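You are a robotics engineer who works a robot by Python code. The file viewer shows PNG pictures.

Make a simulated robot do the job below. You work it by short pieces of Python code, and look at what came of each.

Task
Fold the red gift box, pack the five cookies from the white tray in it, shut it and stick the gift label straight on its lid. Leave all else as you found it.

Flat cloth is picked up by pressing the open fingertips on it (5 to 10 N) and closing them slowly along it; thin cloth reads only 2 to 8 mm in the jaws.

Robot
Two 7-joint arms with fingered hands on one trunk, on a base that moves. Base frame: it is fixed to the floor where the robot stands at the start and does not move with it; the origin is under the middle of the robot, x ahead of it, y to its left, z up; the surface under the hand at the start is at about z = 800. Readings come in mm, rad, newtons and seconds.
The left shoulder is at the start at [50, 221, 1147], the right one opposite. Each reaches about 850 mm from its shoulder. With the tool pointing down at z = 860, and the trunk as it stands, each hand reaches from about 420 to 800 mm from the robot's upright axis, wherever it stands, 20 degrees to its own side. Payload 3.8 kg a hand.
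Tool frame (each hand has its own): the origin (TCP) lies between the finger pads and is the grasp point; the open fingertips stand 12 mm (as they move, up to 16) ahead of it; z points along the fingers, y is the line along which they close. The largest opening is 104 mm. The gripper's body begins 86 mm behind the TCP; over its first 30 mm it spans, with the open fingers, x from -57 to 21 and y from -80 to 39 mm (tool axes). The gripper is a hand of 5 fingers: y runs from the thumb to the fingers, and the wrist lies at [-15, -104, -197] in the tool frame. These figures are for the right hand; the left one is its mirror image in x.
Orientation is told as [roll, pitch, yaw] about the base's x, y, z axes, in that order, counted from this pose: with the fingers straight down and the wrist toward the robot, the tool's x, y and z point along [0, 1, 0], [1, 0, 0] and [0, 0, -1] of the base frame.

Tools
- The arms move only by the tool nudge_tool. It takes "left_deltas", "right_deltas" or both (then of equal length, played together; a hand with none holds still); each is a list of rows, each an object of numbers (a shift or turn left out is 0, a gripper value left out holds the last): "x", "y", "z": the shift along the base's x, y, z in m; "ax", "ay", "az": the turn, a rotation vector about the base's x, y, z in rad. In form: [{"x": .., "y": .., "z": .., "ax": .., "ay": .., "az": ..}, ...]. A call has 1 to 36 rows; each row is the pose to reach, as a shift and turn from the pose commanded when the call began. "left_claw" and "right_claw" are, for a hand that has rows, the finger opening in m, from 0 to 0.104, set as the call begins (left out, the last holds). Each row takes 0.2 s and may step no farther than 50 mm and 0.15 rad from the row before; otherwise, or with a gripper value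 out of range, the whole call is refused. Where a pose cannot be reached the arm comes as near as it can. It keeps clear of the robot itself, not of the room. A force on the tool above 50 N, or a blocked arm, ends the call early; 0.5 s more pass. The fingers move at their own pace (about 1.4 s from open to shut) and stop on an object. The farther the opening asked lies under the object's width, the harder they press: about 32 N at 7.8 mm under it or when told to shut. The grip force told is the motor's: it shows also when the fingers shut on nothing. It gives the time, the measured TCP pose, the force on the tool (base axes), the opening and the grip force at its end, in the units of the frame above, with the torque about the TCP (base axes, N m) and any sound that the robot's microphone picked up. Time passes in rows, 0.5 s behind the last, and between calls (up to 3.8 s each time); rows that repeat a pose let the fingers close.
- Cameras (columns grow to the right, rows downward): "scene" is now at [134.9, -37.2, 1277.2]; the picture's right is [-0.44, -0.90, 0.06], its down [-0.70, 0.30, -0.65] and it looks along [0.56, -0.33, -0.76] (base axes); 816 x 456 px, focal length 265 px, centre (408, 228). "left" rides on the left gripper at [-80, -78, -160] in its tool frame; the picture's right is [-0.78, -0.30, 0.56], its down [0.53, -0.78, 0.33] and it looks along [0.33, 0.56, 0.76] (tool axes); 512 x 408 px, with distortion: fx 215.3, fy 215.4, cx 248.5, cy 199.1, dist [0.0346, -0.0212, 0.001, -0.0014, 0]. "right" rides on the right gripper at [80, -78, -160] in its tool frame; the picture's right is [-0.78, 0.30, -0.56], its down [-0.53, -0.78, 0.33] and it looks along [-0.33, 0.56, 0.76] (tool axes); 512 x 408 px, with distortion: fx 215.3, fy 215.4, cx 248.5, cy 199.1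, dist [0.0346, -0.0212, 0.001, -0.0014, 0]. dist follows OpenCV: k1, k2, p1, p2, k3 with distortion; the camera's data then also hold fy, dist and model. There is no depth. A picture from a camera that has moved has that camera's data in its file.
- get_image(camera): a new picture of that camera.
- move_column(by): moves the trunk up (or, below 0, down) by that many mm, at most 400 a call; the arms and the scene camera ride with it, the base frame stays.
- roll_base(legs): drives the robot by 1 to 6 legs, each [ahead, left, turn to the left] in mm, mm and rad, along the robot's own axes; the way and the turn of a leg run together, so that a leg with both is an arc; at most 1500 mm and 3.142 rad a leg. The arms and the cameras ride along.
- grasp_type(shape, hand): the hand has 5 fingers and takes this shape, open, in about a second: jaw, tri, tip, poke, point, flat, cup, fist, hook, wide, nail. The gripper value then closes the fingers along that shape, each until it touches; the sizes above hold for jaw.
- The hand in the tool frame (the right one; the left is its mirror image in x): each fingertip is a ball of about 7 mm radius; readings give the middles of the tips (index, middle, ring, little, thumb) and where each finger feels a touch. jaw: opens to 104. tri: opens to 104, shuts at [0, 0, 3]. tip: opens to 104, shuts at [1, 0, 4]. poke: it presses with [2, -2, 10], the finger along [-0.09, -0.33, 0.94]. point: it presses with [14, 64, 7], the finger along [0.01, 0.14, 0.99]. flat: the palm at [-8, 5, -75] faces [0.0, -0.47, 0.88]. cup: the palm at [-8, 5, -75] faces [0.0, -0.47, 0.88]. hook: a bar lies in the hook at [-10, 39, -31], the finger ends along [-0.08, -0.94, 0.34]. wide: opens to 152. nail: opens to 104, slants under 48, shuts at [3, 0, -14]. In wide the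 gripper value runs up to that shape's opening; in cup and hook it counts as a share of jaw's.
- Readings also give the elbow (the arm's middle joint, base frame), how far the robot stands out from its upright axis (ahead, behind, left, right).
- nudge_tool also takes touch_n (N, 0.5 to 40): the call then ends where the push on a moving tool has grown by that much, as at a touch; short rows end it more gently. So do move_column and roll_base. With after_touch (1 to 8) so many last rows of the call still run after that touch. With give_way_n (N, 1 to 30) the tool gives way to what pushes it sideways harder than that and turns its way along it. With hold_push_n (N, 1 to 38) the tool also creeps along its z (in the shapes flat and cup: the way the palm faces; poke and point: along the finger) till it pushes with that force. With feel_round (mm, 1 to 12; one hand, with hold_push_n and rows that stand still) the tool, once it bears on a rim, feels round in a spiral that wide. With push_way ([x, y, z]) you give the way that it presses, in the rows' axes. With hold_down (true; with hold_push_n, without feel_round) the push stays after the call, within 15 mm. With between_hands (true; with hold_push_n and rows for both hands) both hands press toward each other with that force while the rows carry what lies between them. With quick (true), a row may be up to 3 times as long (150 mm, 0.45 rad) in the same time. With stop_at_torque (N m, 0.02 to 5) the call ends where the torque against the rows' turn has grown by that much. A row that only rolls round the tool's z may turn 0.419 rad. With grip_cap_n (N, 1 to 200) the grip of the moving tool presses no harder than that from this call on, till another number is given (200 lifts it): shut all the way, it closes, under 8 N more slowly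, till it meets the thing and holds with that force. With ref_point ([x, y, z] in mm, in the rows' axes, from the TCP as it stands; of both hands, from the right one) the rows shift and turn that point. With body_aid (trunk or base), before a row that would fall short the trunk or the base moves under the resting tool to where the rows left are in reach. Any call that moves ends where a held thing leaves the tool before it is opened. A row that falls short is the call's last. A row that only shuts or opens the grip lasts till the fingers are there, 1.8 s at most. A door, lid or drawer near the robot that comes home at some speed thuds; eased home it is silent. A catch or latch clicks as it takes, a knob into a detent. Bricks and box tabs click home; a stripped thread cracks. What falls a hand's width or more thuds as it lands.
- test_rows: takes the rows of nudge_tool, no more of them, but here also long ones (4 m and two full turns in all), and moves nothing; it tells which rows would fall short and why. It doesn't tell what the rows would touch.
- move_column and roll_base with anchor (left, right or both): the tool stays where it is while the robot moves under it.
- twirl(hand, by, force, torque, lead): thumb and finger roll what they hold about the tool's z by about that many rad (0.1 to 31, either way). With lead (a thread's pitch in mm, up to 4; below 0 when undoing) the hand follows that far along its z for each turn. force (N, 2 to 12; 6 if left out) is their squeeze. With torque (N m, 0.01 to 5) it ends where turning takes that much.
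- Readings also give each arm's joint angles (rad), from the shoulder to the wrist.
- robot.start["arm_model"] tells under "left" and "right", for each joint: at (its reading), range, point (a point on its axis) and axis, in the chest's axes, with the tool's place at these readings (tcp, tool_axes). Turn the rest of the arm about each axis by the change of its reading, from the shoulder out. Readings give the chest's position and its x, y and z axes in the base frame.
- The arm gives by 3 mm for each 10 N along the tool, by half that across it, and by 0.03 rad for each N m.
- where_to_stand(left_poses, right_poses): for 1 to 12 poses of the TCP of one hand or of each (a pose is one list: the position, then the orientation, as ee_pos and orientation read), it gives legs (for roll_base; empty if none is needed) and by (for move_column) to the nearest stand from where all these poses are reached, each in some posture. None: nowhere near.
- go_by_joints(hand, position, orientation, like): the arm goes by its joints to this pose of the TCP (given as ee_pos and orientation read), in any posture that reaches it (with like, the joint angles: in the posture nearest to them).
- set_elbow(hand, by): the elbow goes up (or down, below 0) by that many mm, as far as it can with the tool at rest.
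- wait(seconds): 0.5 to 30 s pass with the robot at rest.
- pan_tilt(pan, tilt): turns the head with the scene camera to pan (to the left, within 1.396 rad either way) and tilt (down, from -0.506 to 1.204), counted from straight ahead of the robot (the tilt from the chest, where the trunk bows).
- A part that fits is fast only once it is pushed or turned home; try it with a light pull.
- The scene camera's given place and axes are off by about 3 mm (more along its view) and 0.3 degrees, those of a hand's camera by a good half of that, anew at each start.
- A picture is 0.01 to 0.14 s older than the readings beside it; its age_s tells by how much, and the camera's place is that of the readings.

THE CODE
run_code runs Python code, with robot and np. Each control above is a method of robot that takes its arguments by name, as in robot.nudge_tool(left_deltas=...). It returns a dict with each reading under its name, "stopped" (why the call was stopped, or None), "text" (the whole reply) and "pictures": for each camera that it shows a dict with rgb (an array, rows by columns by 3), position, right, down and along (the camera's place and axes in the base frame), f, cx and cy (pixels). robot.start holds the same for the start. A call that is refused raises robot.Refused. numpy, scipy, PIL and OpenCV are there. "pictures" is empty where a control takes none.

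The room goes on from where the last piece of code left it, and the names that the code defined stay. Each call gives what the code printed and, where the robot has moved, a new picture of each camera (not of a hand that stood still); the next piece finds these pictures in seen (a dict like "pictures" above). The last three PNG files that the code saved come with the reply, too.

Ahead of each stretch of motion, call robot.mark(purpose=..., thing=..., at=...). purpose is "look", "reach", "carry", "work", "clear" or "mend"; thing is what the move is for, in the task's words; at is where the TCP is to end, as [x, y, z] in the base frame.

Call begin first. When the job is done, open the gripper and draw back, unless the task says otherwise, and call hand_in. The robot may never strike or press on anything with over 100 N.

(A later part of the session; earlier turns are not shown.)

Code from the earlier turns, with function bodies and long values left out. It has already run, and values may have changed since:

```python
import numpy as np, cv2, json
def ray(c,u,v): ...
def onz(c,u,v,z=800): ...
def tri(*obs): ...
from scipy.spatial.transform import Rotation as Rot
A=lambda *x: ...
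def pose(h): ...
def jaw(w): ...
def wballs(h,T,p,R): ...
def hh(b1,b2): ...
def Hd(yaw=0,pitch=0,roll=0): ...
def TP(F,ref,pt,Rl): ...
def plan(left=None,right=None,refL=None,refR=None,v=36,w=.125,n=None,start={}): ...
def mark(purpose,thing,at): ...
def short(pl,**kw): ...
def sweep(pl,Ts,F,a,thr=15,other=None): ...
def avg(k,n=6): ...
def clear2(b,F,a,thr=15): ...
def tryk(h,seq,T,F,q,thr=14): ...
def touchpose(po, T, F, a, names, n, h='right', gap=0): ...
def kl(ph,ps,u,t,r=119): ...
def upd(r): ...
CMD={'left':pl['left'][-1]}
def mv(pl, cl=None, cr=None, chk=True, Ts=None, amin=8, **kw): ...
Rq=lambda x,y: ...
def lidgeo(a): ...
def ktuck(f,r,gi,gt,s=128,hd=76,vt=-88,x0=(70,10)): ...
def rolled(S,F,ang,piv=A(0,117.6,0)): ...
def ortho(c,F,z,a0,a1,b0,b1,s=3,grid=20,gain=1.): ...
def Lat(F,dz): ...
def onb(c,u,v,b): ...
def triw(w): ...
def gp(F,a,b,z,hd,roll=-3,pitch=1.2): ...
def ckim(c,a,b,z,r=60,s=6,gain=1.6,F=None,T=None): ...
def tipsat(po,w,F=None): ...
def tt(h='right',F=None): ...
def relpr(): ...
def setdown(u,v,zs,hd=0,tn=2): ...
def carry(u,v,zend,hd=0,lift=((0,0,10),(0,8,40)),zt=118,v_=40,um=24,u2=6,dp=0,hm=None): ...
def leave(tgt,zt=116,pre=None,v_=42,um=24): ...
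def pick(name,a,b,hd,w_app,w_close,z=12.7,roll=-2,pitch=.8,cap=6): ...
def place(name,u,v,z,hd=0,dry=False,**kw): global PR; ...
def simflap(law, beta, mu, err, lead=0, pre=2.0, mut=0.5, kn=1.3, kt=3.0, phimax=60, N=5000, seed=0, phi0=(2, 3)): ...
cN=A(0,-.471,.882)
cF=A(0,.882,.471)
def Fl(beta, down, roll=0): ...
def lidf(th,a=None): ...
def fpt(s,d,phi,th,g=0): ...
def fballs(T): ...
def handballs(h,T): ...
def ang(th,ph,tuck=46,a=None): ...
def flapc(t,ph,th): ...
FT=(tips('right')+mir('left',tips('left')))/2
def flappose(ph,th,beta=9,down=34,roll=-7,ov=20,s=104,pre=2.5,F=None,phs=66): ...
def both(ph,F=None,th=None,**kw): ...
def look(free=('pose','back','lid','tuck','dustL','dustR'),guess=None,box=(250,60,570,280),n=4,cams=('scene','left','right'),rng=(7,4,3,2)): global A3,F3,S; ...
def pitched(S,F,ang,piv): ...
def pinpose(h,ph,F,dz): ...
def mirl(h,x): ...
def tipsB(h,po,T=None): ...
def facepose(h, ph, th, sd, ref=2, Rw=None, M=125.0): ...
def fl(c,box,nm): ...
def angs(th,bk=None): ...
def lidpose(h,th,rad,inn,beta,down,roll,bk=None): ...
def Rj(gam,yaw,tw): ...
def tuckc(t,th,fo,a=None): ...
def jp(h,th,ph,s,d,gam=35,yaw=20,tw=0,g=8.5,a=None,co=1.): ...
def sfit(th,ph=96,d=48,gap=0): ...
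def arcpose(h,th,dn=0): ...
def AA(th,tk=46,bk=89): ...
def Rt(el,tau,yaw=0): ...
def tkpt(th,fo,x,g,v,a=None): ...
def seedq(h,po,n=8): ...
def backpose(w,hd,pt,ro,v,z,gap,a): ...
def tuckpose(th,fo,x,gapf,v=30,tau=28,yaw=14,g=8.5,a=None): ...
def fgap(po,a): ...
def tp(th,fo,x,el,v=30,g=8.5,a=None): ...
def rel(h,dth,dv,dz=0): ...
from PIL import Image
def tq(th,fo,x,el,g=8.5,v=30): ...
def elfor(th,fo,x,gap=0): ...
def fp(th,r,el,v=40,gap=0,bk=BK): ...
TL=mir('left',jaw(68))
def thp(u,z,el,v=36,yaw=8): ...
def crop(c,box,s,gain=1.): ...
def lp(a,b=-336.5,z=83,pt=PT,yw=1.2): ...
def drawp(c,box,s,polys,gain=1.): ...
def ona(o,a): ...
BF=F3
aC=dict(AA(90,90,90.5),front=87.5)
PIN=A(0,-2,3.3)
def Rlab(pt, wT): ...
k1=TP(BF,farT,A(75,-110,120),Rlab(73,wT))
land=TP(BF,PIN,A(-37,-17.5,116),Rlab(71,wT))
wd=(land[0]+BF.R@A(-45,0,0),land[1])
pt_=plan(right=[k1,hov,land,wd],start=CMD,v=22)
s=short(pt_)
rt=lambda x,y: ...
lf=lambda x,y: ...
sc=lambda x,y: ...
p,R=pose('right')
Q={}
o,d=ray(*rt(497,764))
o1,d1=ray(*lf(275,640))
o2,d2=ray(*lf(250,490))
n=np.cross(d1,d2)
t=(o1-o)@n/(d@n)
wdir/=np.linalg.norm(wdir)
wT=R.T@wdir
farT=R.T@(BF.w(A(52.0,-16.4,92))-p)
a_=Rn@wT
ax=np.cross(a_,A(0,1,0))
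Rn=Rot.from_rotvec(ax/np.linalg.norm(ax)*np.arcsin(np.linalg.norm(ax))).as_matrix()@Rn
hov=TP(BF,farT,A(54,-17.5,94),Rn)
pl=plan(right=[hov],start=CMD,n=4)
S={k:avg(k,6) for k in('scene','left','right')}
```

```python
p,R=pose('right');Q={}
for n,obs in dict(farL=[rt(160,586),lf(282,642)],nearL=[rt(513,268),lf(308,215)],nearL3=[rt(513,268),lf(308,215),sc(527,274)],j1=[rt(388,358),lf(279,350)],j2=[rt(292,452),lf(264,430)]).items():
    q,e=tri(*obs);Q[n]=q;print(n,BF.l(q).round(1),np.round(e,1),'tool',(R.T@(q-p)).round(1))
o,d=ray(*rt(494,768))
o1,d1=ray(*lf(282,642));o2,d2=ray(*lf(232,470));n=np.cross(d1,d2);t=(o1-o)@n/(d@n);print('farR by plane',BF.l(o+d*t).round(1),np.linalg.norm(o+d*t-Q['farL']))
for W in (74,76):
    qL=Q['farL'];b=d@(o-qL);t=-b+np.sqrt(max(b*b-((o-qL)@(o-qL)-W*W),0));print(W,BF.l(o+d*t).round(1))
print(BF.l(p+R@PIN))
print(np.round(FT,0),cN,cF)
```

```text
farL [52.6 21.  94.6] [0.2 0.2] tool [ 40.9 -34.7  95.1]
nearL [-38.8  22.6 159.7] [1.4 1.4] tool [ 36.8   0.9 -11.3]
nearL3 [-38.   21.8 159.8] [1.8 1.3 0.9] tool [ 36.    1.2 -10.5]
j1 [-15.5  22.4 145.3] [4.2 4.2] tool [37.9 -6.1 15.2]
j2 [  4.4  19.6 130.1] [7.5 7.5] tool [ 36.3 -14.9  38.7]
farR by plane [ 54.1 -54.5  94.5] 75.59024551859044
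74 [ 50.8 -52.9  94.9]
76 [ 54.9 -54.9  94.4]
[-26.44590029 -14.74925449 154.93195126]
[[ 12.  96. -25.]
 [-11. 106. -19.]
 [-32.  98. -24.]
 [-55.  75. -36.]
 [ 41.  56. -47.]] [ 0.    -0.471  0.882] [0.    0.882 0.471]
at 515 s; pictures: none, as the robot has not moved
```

```python
Rn=BF.R.T@R;CMD['right']=(p,R)
kR=[TP(BF,PIN,A(-26,-15.5,146),Rn),TP(BF,PIN,A(-32,-16,132),Rn),TP(BF,PIN,A(-39,-16,116),Rn)]
print(clear2(wballs('right',jaw(0),*kR[-1]),BF,aC,20))
for hd,pt,ro in [(-70,-8,25),(-75,-8,15),(-80,-8,10),(-70,-8,10)]:
    Lp=TP(BF,TL[0],A(41,-17,94),Hd(hd,pt,ro))
    print((hd,pt,ro),hh(wballs('left',jaw(68),*Lp),wballs('right',jaw(0),*kR[-1])),[BF.l(Lp[0]+Lp[1]@t).round(0).tolist() for t in TL[[1,2,4]]])
    tryk('left',[('  ',Lp,aC)],jaw(68),BF,seedq('left',Lp),12)
```

```text
{'front:t1': 12, 'front:t2': 11, 'lid:t1': 17, 'lid:t2': 11, 'tuck:t1': 17, 'tuck:t2': 11}
(-70, -8, 25) (29, 'cam', 'palm') [[56.0, -12.0, 101.0], [69.0, -8.0, 111.0], [13.0, 60.0, 108.0]]
   [ 1.3  0.2 -1.   1.2  0.9 -1.1 -0.5] e 0 0.0 mg 0.62 wr 548 elb [-220.  160.  250.] {'lid:i2': 2, 'lid:m2': 9}
(-75, -8, 15) (50, 'i1', 'm2') [[57.0, -13.0, 98.0], [72.0, -10.0, 106.0], [22.0, 63.0, 108.0]]
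   [ 1.4  0.1 -1.   0.9  1.1 -1.2 -0.7] e 0 0.0 mg 0.54 wr 583 elb [-210.  140.  270.] {'lid:i2': 2, 'lid:m2': 6}
(-80, -8, 10) (54, 'i1', 'm2') [[58.0, -14.0, 96.0], [73.0, -13.0, 103.0], [30.0, 64.0, 107.0]]
   [ 1.4  0.  -1.   0.6  1.2 -1.2 -1. ] e 0 0.0 mg 0.44 wr 607 elb [-200.  110.  290.] {'back:r2': 11, 'lid:i2': 2, 'lid:m2': 4, 'lid:r2': 11}
(-70, -8, 10) (56, 'i1', 'm2') [[57.0, -11.0, 96.0], [72.0, -7.0, 103.0], [16.0, 61.0, 107.0]]
   [ 1.4  0.1 -1.   0.8  1.1 -1.2 -0.7] e 0 0.0 mg 0.51 wr 591 elb [-210.  130.  280.] {'back:r2': 12, 'lid:i2': 2, 'lid:m2': 4, 'lid:r2': 11}
at 515 s; pictures: none, as the robot has not moved
```

```python
RL=Hd(-72,-8,20)
Lh=TP(BF,TL[0],A(42,-17,112),RL)
pR=plan(right=kR,start=CMD,n=7)['right']
pL=plan(left=[TP(BF,TL[0],A(42,30,132),RL),Lh],start=CMD,n=9)['left']
pl={'right':pR+[kR[-1]]*2,'left':pL}
print(short(pl),sweep(pl,{'right':jaw(0),'left':jaw(68)},BF,aC,thr=15))
mark('carry','gift label',kR[-1][0])
r=mv(pl)
tt('right',BF);tt('left',BF)
S={k:avg(k,6) for k in('scene','left','right')}
crop(S['right'],(100,150,330,330),5,1.6).save('t1.png')
crop(S['left'],(180,60,480,330),4,1.3).save('t2.png')
crop(S['scene'],(355,150,485,250),10).save('t3.png')
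```

```text
N=9 every row is in reach {'hands': (55, 'i1', 'm2', 8), 'r:front': (11, 't2', 6), 'r:lid': (12, 't2', 6), 'r:tuck': (12, 't2', 6)}
stopped: None t 517.8
  right B [-40.8 -15.7 117. ] F [ 0.5  0.1 -0.2] M [-0.02  0.04  0.  ] w 0.2 g 12.5 q [ 0.4  0.3 -0.8  1.7  1.5  0.8 -1.4]
  left B [ 33.5  23.4 121. ] F [-0.4 -0.  -0.4] M [ 0.04 -0.02 -0.03] w 68.1 g 0.0 q [ 1.3  0.2 -0.9  1.1  0.9 -1.2 -0.6]
  > right_touch: [[6.3, -0.4, 3.7], [-11.2, -0.8, 2.8], -, -, [0.3, -1.6, 3.3]]
  > left joints allow a turn about the tool's z of: [0.524, -2.269]
  > right joints allow a turn about the tool's z of: [1.222, -1.396]
  > stops so far: 1
  off right [ 0.7  0.1 -1.9] 0.2
  off left [ 1.4  1.5 -1.5] 0.4
right tips [[-36.1, -9.1, 118.6], [-36.1, -26.9, 120.3], [-40.2, -14.8, 108.9]] touch [[-37.3, -9.6, 115.2], [-38.6, -27.0, 116.1], None, None, [-38.1, -15.6, 114.5]]
left tips [[44.1, -16.2, 109.8], [59.4, -11.6, 115.4], [19.5, 63.4, 124.5]] touch [None, None, None, None, None]
at 518 s; pictures: scene, right, left, t1.png, t2.png, t3.png
```

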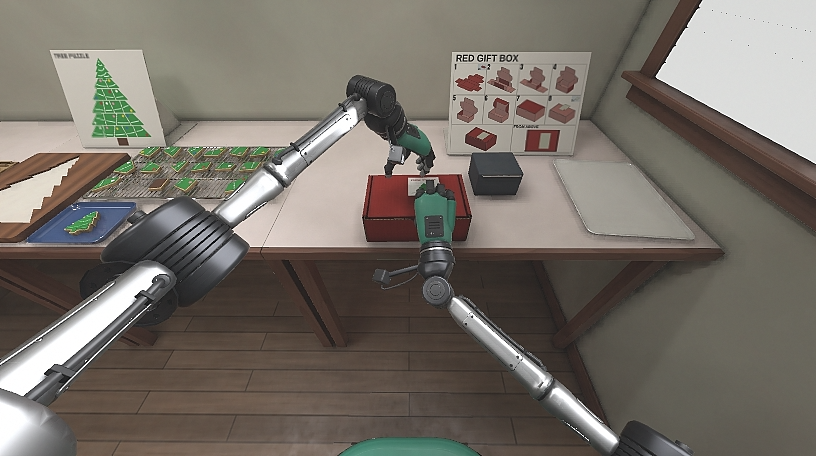

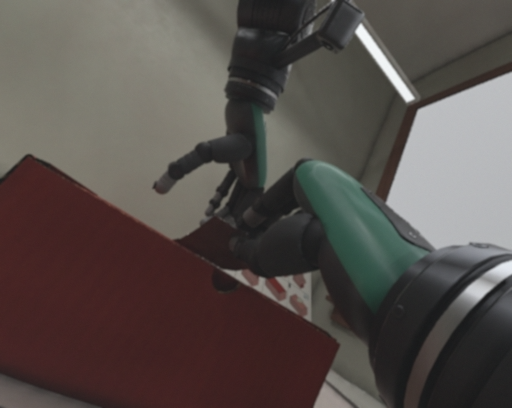

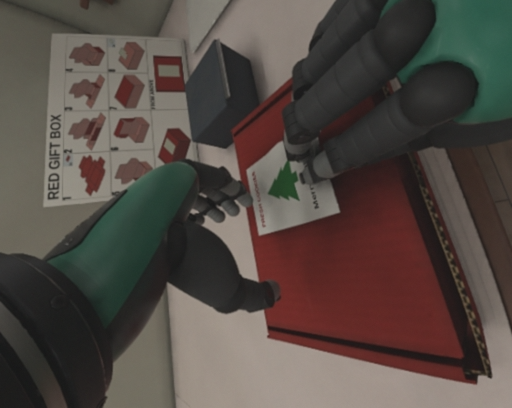

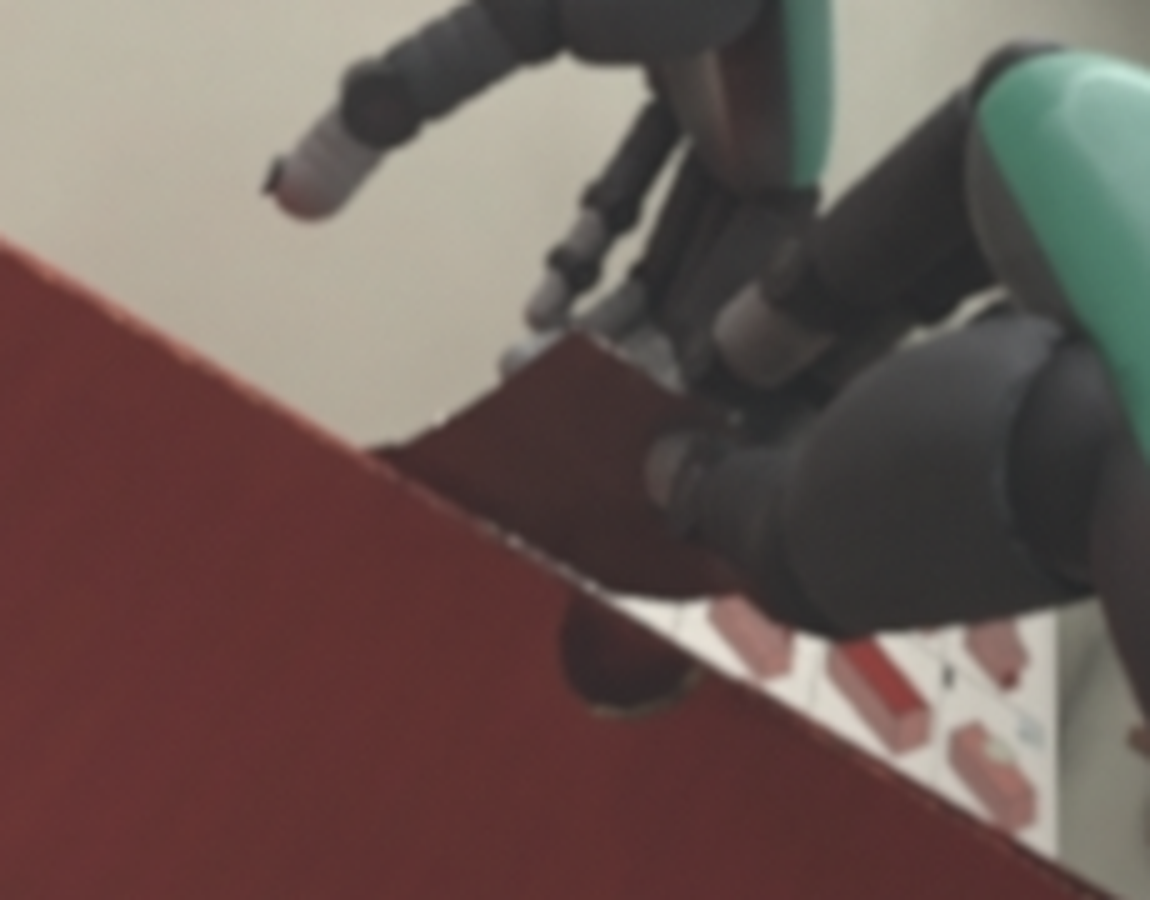

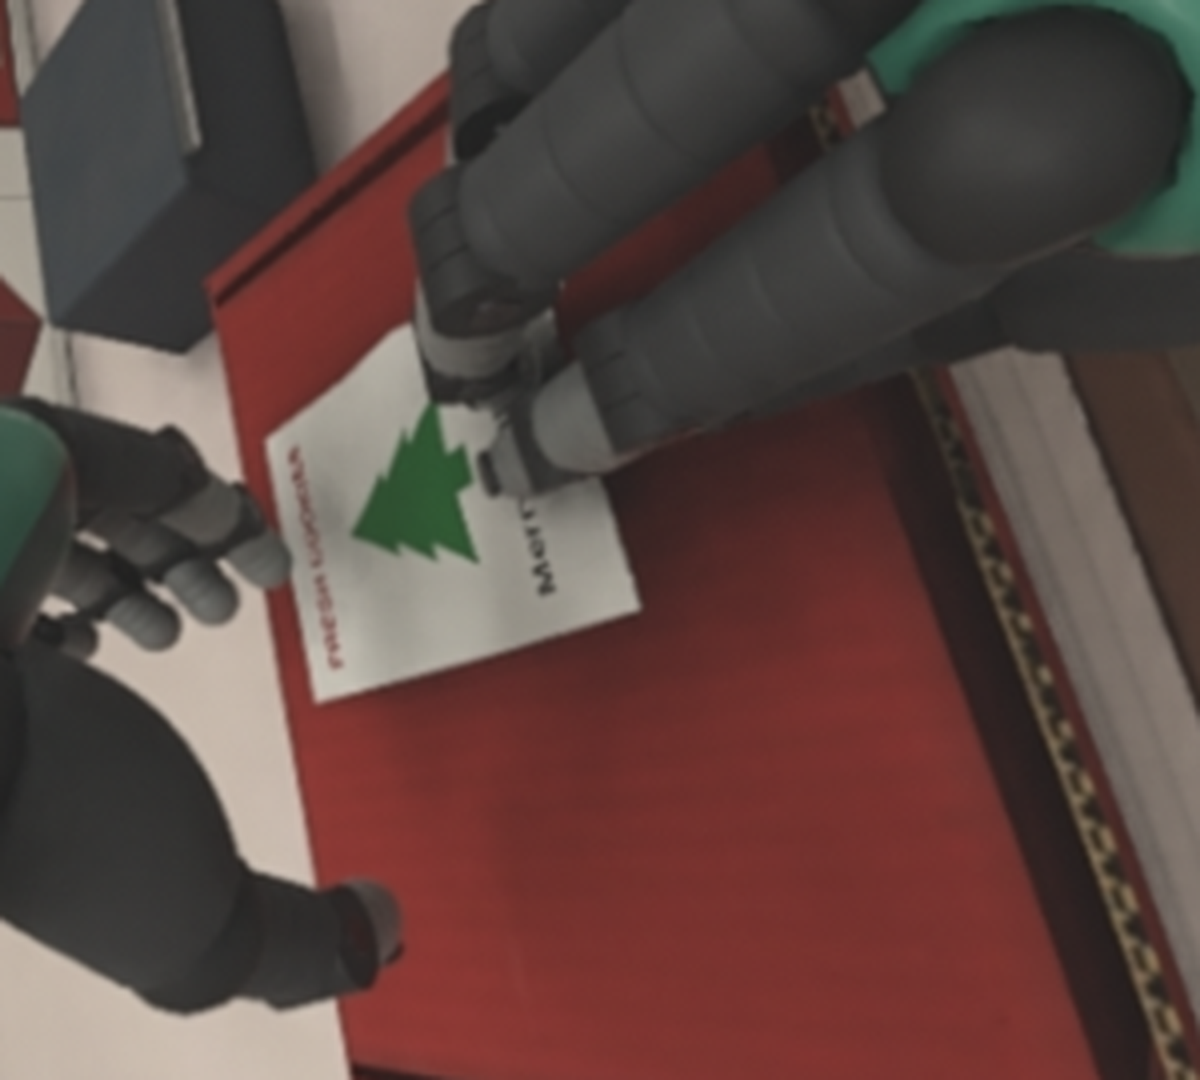

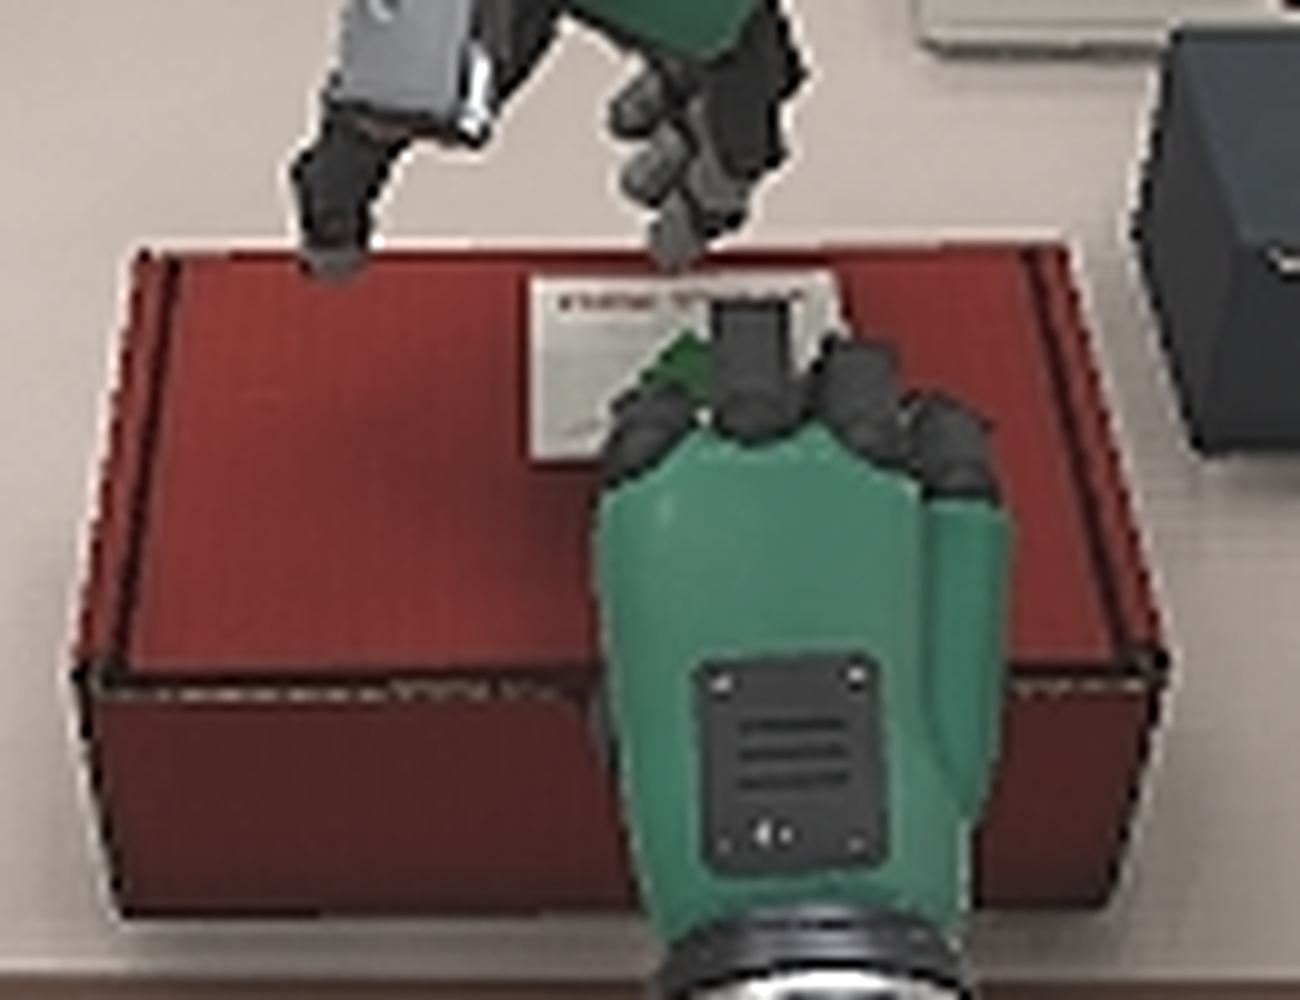

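```python
lf=lambda x,y:(S['left'],x/4+180-.5,y/4+60-.5)
sc=lambda x,y:(S['scene'],x/10+355-.5,y/10+150-.5)
for n,obs in dict(farL=[lf(315,704),sc(532,279)],farR=[lf(266,439),sc(832,272)],nearL=[lf(641,608),sc(534,459)],lidBR=[lf(217,305),sc(1028,252)],lidBL=[lf(352,1066),sc(180,258)]).items():
    q,e=tri(*obs);print(n,BF.l(q).round(1),np.round(e,1))
f=lambda *q:BF.l(onz(*lf(*q),886)).round(1)[:2]
print('far edge',f(315,704),f(266,439),'hinge',f(217,305),f(240,450),f(290,730),f(352,1066),'front',f(880,440),f(1095,1070))
print('left edge',f(400,680))
Image.fromarray(ortho(S['left'],BF,85.5,-100,100,-130,130,s=4,grid=20,gain=1.3)).save('t1.png')
```

```text
farL [54.6 19.  92.1] [0.7 0.7]
farR [ 53.9 -56.3  92.6] [1.1 1.1]
nearL [-50.8  20.7 121.6] [0.6 0.6]
lidBR [  68.9 -108.7   87.4] [0.8 0.8]
lidBL [ 67.2 107.3  91.1] [0. 0.]
far edge [61. 19.] [ 59.7 -59.3] hinge [  69.7 -109.5] [ 71.8 -60.9] [73.  24.1] [ 73.3 109.7] front [-80.    1.5] [-77.5  94.9]
left edge [29.6 18.7]
at 518 s; pictures: t1.png
```

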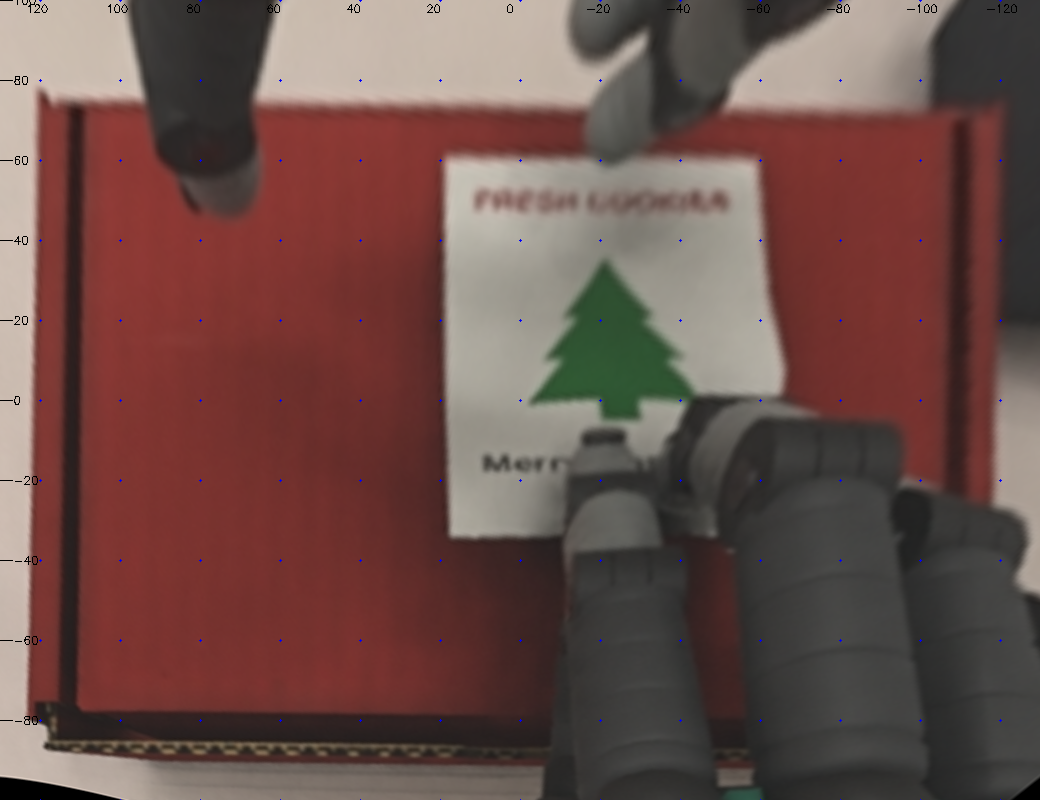

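```python
pr,Rr=pose('right');r1=(pr+BF.R@A(-6,0,0),Rr);CMD['right']=(pr,Rr)
Lk=lambda z:TP(BF,TL[0],A(37,-18,z),RL)
pl={'right':[(pr+BF.R@A(-3,0,0),Rr),r1]+[r1]*6,'left':[TP(BF,TL[0],A(41,-17,108),RL),Lk(105),Lk(102),Lk(99),Lk(96.5),Lk(94),Lk(92),Lk(90)]}
mark('work','press the gift label on the lid',pl['left'][-1][0])
r=mv(pl,touch_n=3.5)
tt('right',BF);tt('left',BF)
S={k:avg(k,6) for k in('scene','left','right')}
crop(S['right'],(100,150,330,330),5,1.6).save('t2.png')
Image.fromarray(ortho(S['left'],BF,86,-100,100,-130,130,s=4,grid=20,gain=1.3)).save('t1.png')
crop(S['scene'],(355,150,485,250),10).save('t3.png')
```

```text
stopped: stopped in row 8 (left hand): the force on the tool changed by as much as was asked; the commanded pose now lies on the row's line, as far along as the tool got t 520.0
  right B [-46.5 -16.1 117.3] F [ 0.8 -0.4 -0.6] M [ 0.03 -0.01  0.01] w 0.2 g 12.5 q [ 0.3  0.3 -0.8  1.7  1.5  0.8 -1.4]
  left B [ 26.4  20.1 105.1] F [-0.9 -0.4  2.9] M [-0.12 -0.02 -0.02] w 69.8 g 0.1 q [ 1.3  0.2 -1.   1.1  0.9 -1.2 -0.6]
  > left_touch: [[-9.8, 45.0, 12.5], -, -, -, -]
  > right_touch: [[5.6, -1.5, 4.0], [-9.7, -2.1, 3.0], -, -, [0.9, -1.2, 2.9]]
  > left joints allow a turn about the tool's z of: [0.524, -2.269]
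  > right joints allow a turn about the tool's z of: [1.222, -1.396]
  > stops so far: 1
  > stopped in row 8 (left hand): the force on the tool changed by as much as was asked; the commanded pose now lies on the row's line, as far along as the tool got
  off left [-0.6 -0.8  4.6] 0.3
right tips [[-41.7, -9.5, 118.9], [-41.4, -27.2, 119.4], [-45.8, -15.2, 109.2]] touch [[-42.9, -10.7, 114.4], [-44.4, -26.0, 115.0], None, None, [-44.0, -15.4, 115.3]]
left tips [[37.7, -18.5, 93.2], [52.7, -14.6, 99.6], [12.0, 60.0, 108.5]] touch [[37.2, -21.4, 84.3], None, None, None, None]
at 520 s; pictures: scene, right, left, t2.png, t1.png, t3.png
```

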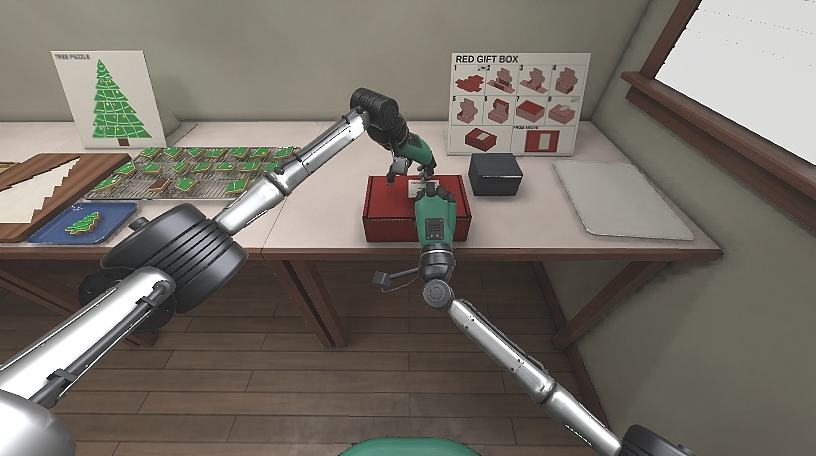

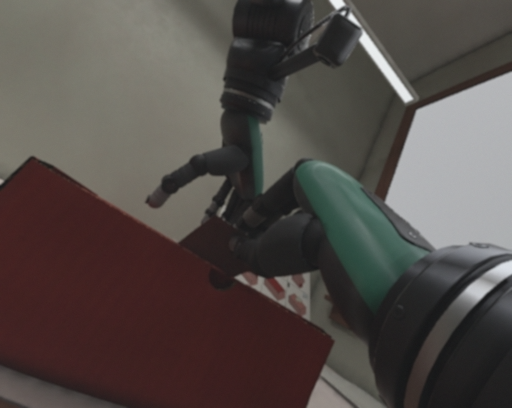

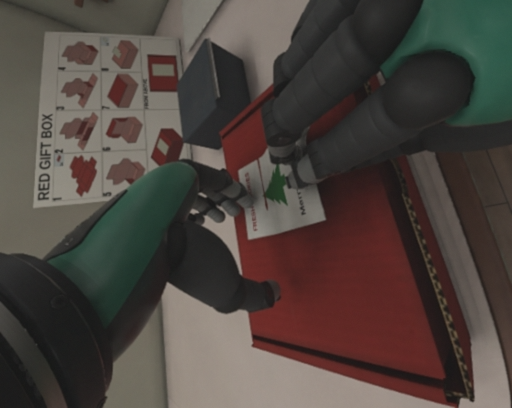

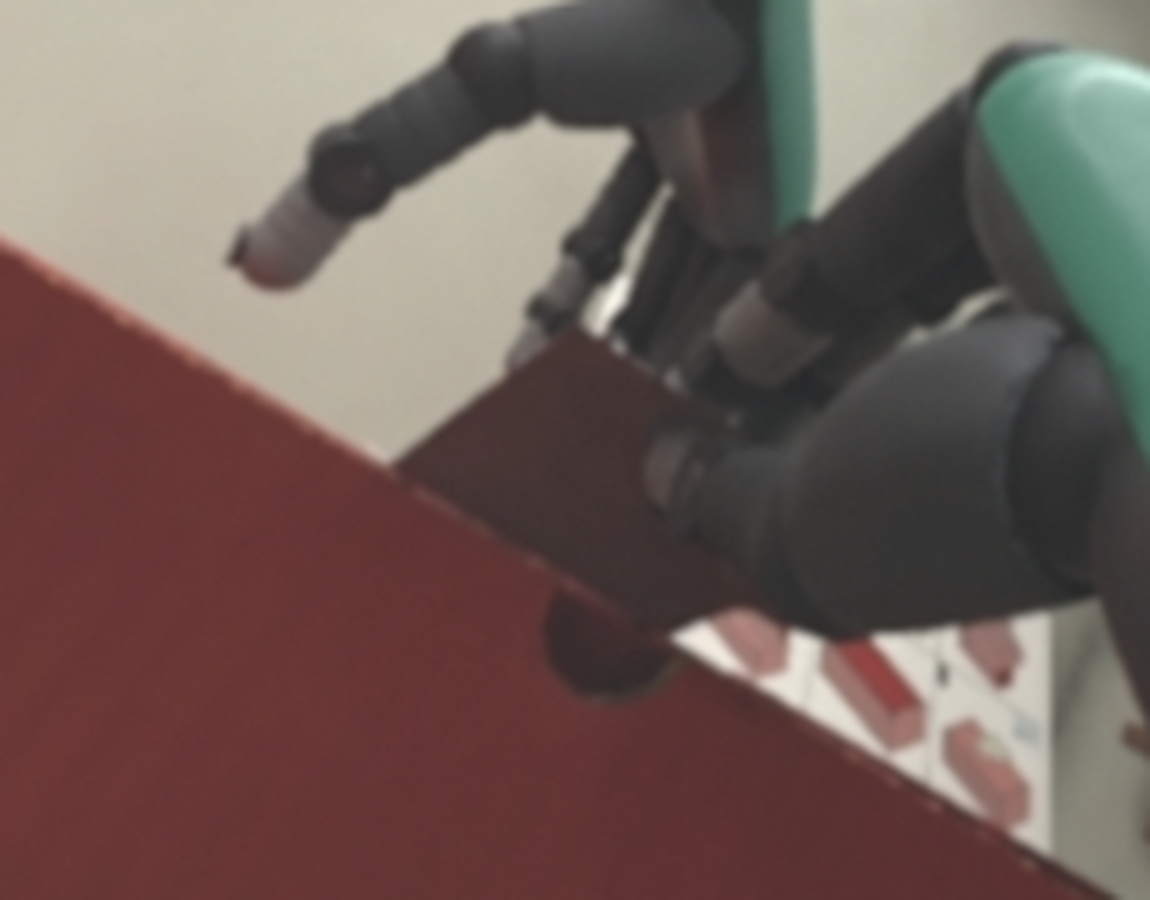

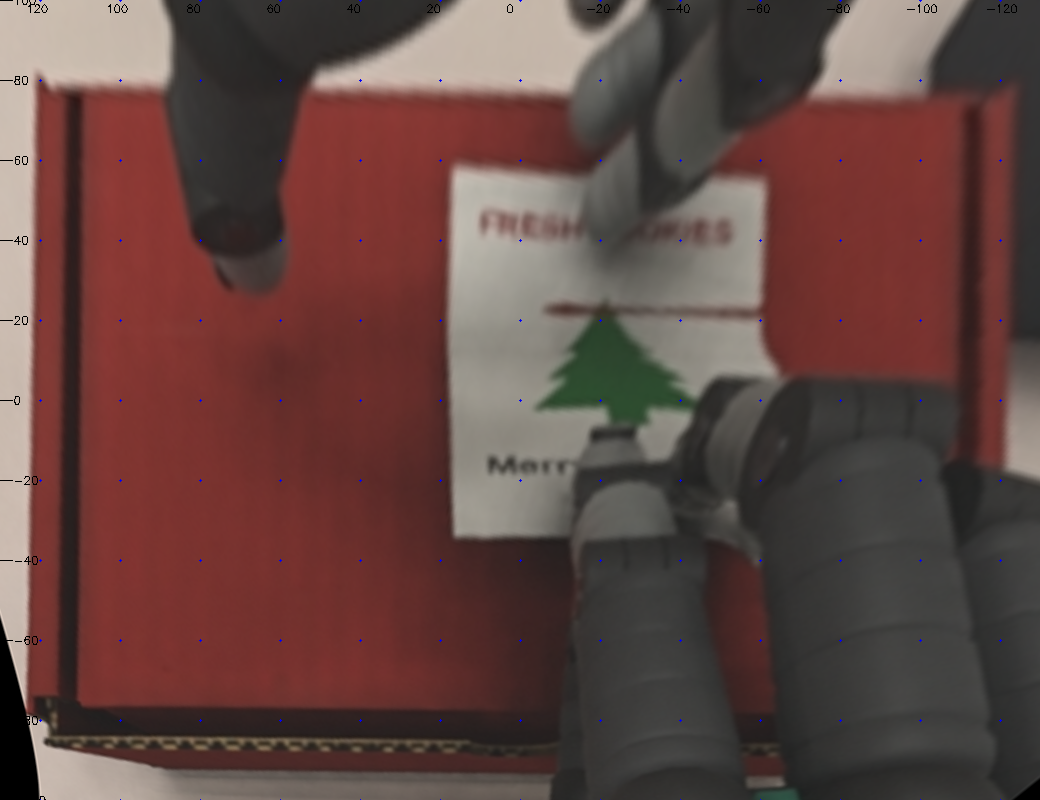

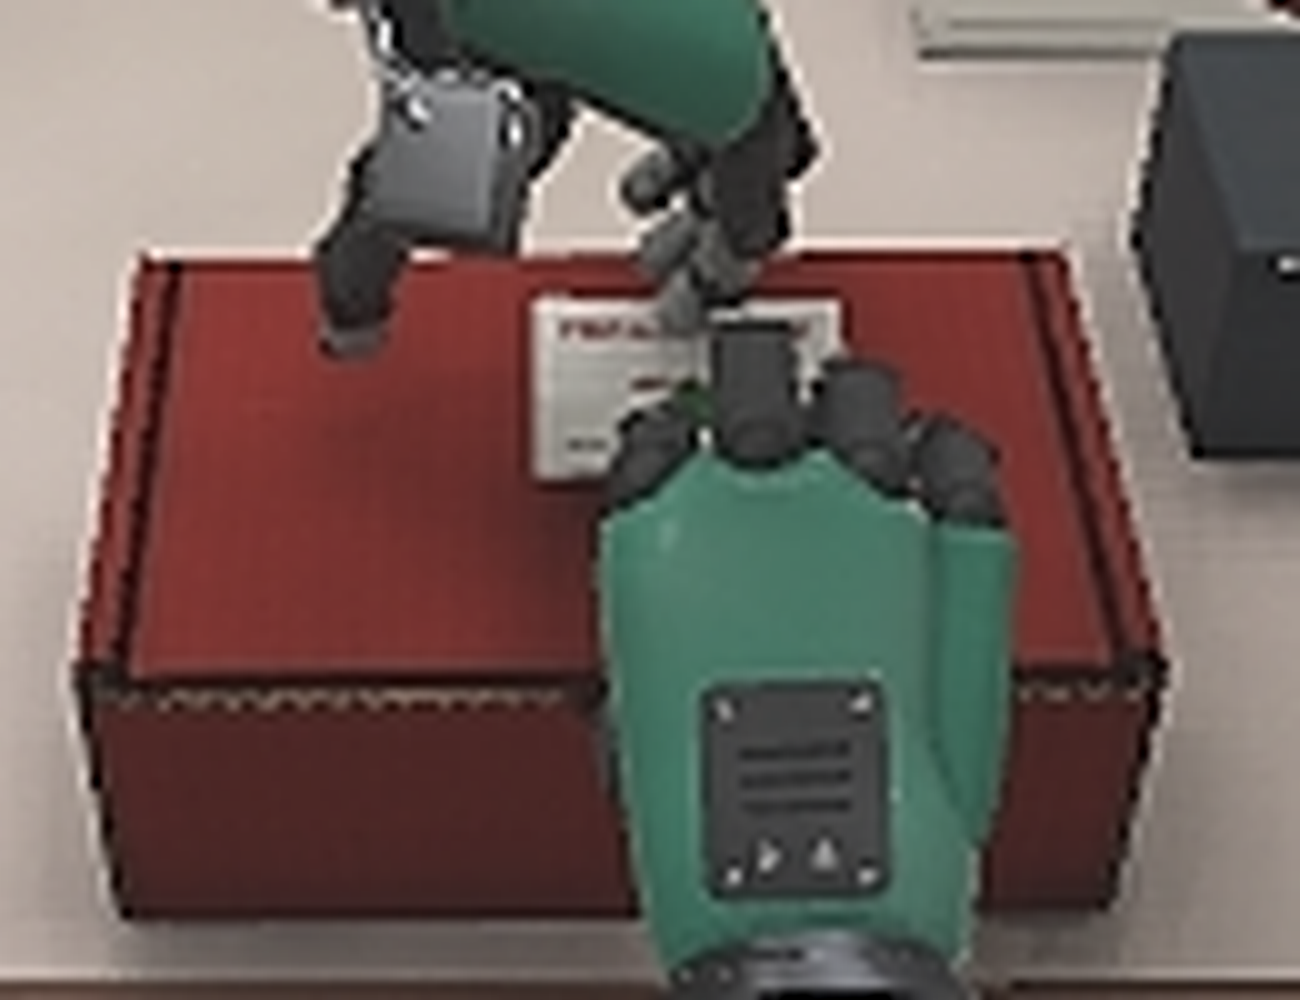

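```python
pr,Rr=pose('right');CMD['right']=(pr,Rr)
W=16;T16=jaw(W)
Rb=Hd(8,66,0)
Rback=touchpose(TP(BF,T16[1],A(-110,-24,66),Rb),T16,BF,aC,['front'],A(-1,0,0),gap=4)
kR=[(pr+BF.R@A(-14,0,2),Rr),(pr+BF.R@A(-42,0,2),Rr),TP(BF,T16[1],A(-106,-24,98),Hd(7,69,0)),Rback]
pl=plan(right=kR,start=CMD,v=13)
print(short(pl))
for i,(p,R) in enumerate(pl['right']): print(i,BF.l(p+R@T16[4]).round(0),BF.l(p+R@T16[1]).round(0),clear2(wballs('right',T16,p,R),BF,aC,12))
for u in (0,-30,-52):
    Lp=TP(BF,TL[0],A(u,-18,93),RL);print(u,hh(wballs('left',jaw(68),*Lp),wballs('right',T16,*Rback)))
```

```text
N=11 every row is in reach
0 [-53. -17. 102.] [-44. -26. 132.] {'front:t2': 7, 'lid:t2': 7, 'tuck:t2': 7}
1 [-65. -17. 103.] [-56. -26. 133.] {'front:t2': 10, 'lid:t2': 10, 'tuck:t2': 10}
2 [-78. -17. 103.] [-69. -27. 133.] {'front:t2': 11, 'lid:t2': 11, 'tuck:t2': 11}
3 [-90. -17. 103.] [-80. -26. 133.] {}
4 [-101.  -16.   99.] [-90. -26. 129.] {}
5 [-111.  -15.   89.] [-99. -25. 118.] {}
6 [-118.  -15.   77.] [-105.  -24.  106.] {}
7 [-119.  -15.   66.] [-106.  -24.   94.] {}
8 [-117.  -15.   55.] [-103.  -24.   83.] {}
9 [-112.  -15.   43.] [-97. -24.  71.] {'front:i2': 10, 'front:m2': 8, 'front:r2': 8}
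10 [-108.  -15.   38.] [-93. -24.  66.] {'front:i2': 7, 'front:m2': 4, 'front:r2': 5, 'tuck:m2': 10, 'tuck:r2': 11}
0 (83, 'i2', 'm2')
-30 (55, 'i2', 'm2')
-52 (35, 'i2', 'm2')
at 520 s; pictures: scene
```

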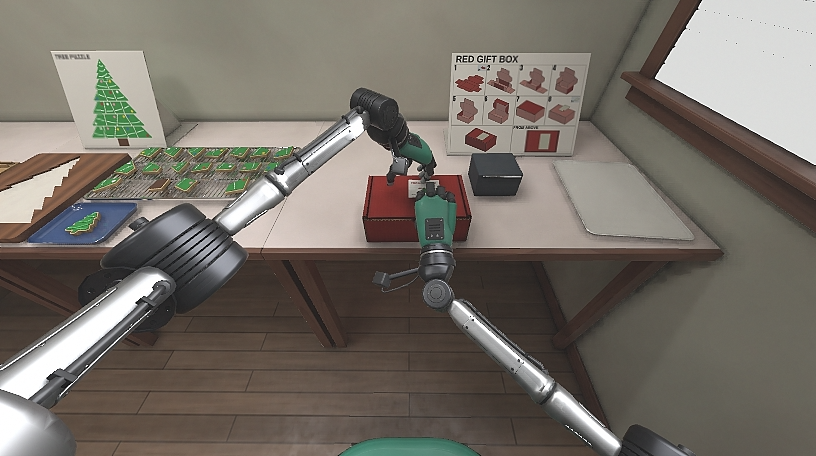

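```python
pl['right']=[(pr,Rr)]*2+pl['right'];N=len(pl['right'])
Lp=(CMD['left'][0]+A(0,0,-1.3),CMD['left'][1]);pl['left']=[Lp]*N
mark('clear','gift label',Rback[0])
r=mv(pl,cr=W,Ts={'right':T16,'left':jaw(68)})
tt('right',BF);tt('left',BF)
S={k:avg(k,6) for k in('scene','left','right')}
crop(S['left'],(180,80,480,330),4,1.3).save('t2.png')
Image.fromarray(ortho(S['left'],BF,86,-120,100,-130,130,s=4,grid=20,gain=1.3)).save('t1.png')
crop(S['scene'],(355,150,485,250),10).save('t3.png')
```

```text
stopped: None t 523.0
  right B [-108.1  -15.4   69.5] F [-6.2 -2.5 26.4] M [-0.22 -0.55 -0.13] w 19.2 g 0.0 q [ 0.2  0.4 -0.8  1.8  1.5  0.7 -1.2]
  left B [ 23.7  21.2 104.9] F [ 0.1 -0.5  0.1] M [-0.01 -0.02  0.01] w 69.1 g 0.1 q [ 1.3  0.2 -1.   1.1  0.9 -1.2 -0.6]
  > left_touch: [[-9.2, 44.6, 10.8], -, -, -, -]
  > right_touch: [[7.7, 18.2, 7.1], [-12.5, 19.8, 11.9], [-28.3, 17.1, 3.3], -, -]
  > left joints allow a turn about the tool's z of: [0.524, -2.269]
  > right joints allow a turn about the tool's z of: [1.222, -1.745]
  > stops so far: 1
  off right [-4.  -1.  15.6] 2.2
  off left [-3.2  0.9  2.7] 0.2
right tips [[-95.9, -7.5, 88.0], [-92.6, -24.5, 88.8], [-111.4, -15.7, 52.1]] touch [[-95.9, -5.9, 83.7], [-88.2, -25.2, 83.5], [-94.9, -42.1, 84.3], None, None]
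left tips [[34.3, -18.5, 94.6], [50.0, -13.5, 99.5], [9.3, 61.0, 108.2]] touch [[34.4, -20.2, 86.0], None, None, None, None]
at 523 s; pictures: scene, right, left, t2.png, t1.png, t3.png
```

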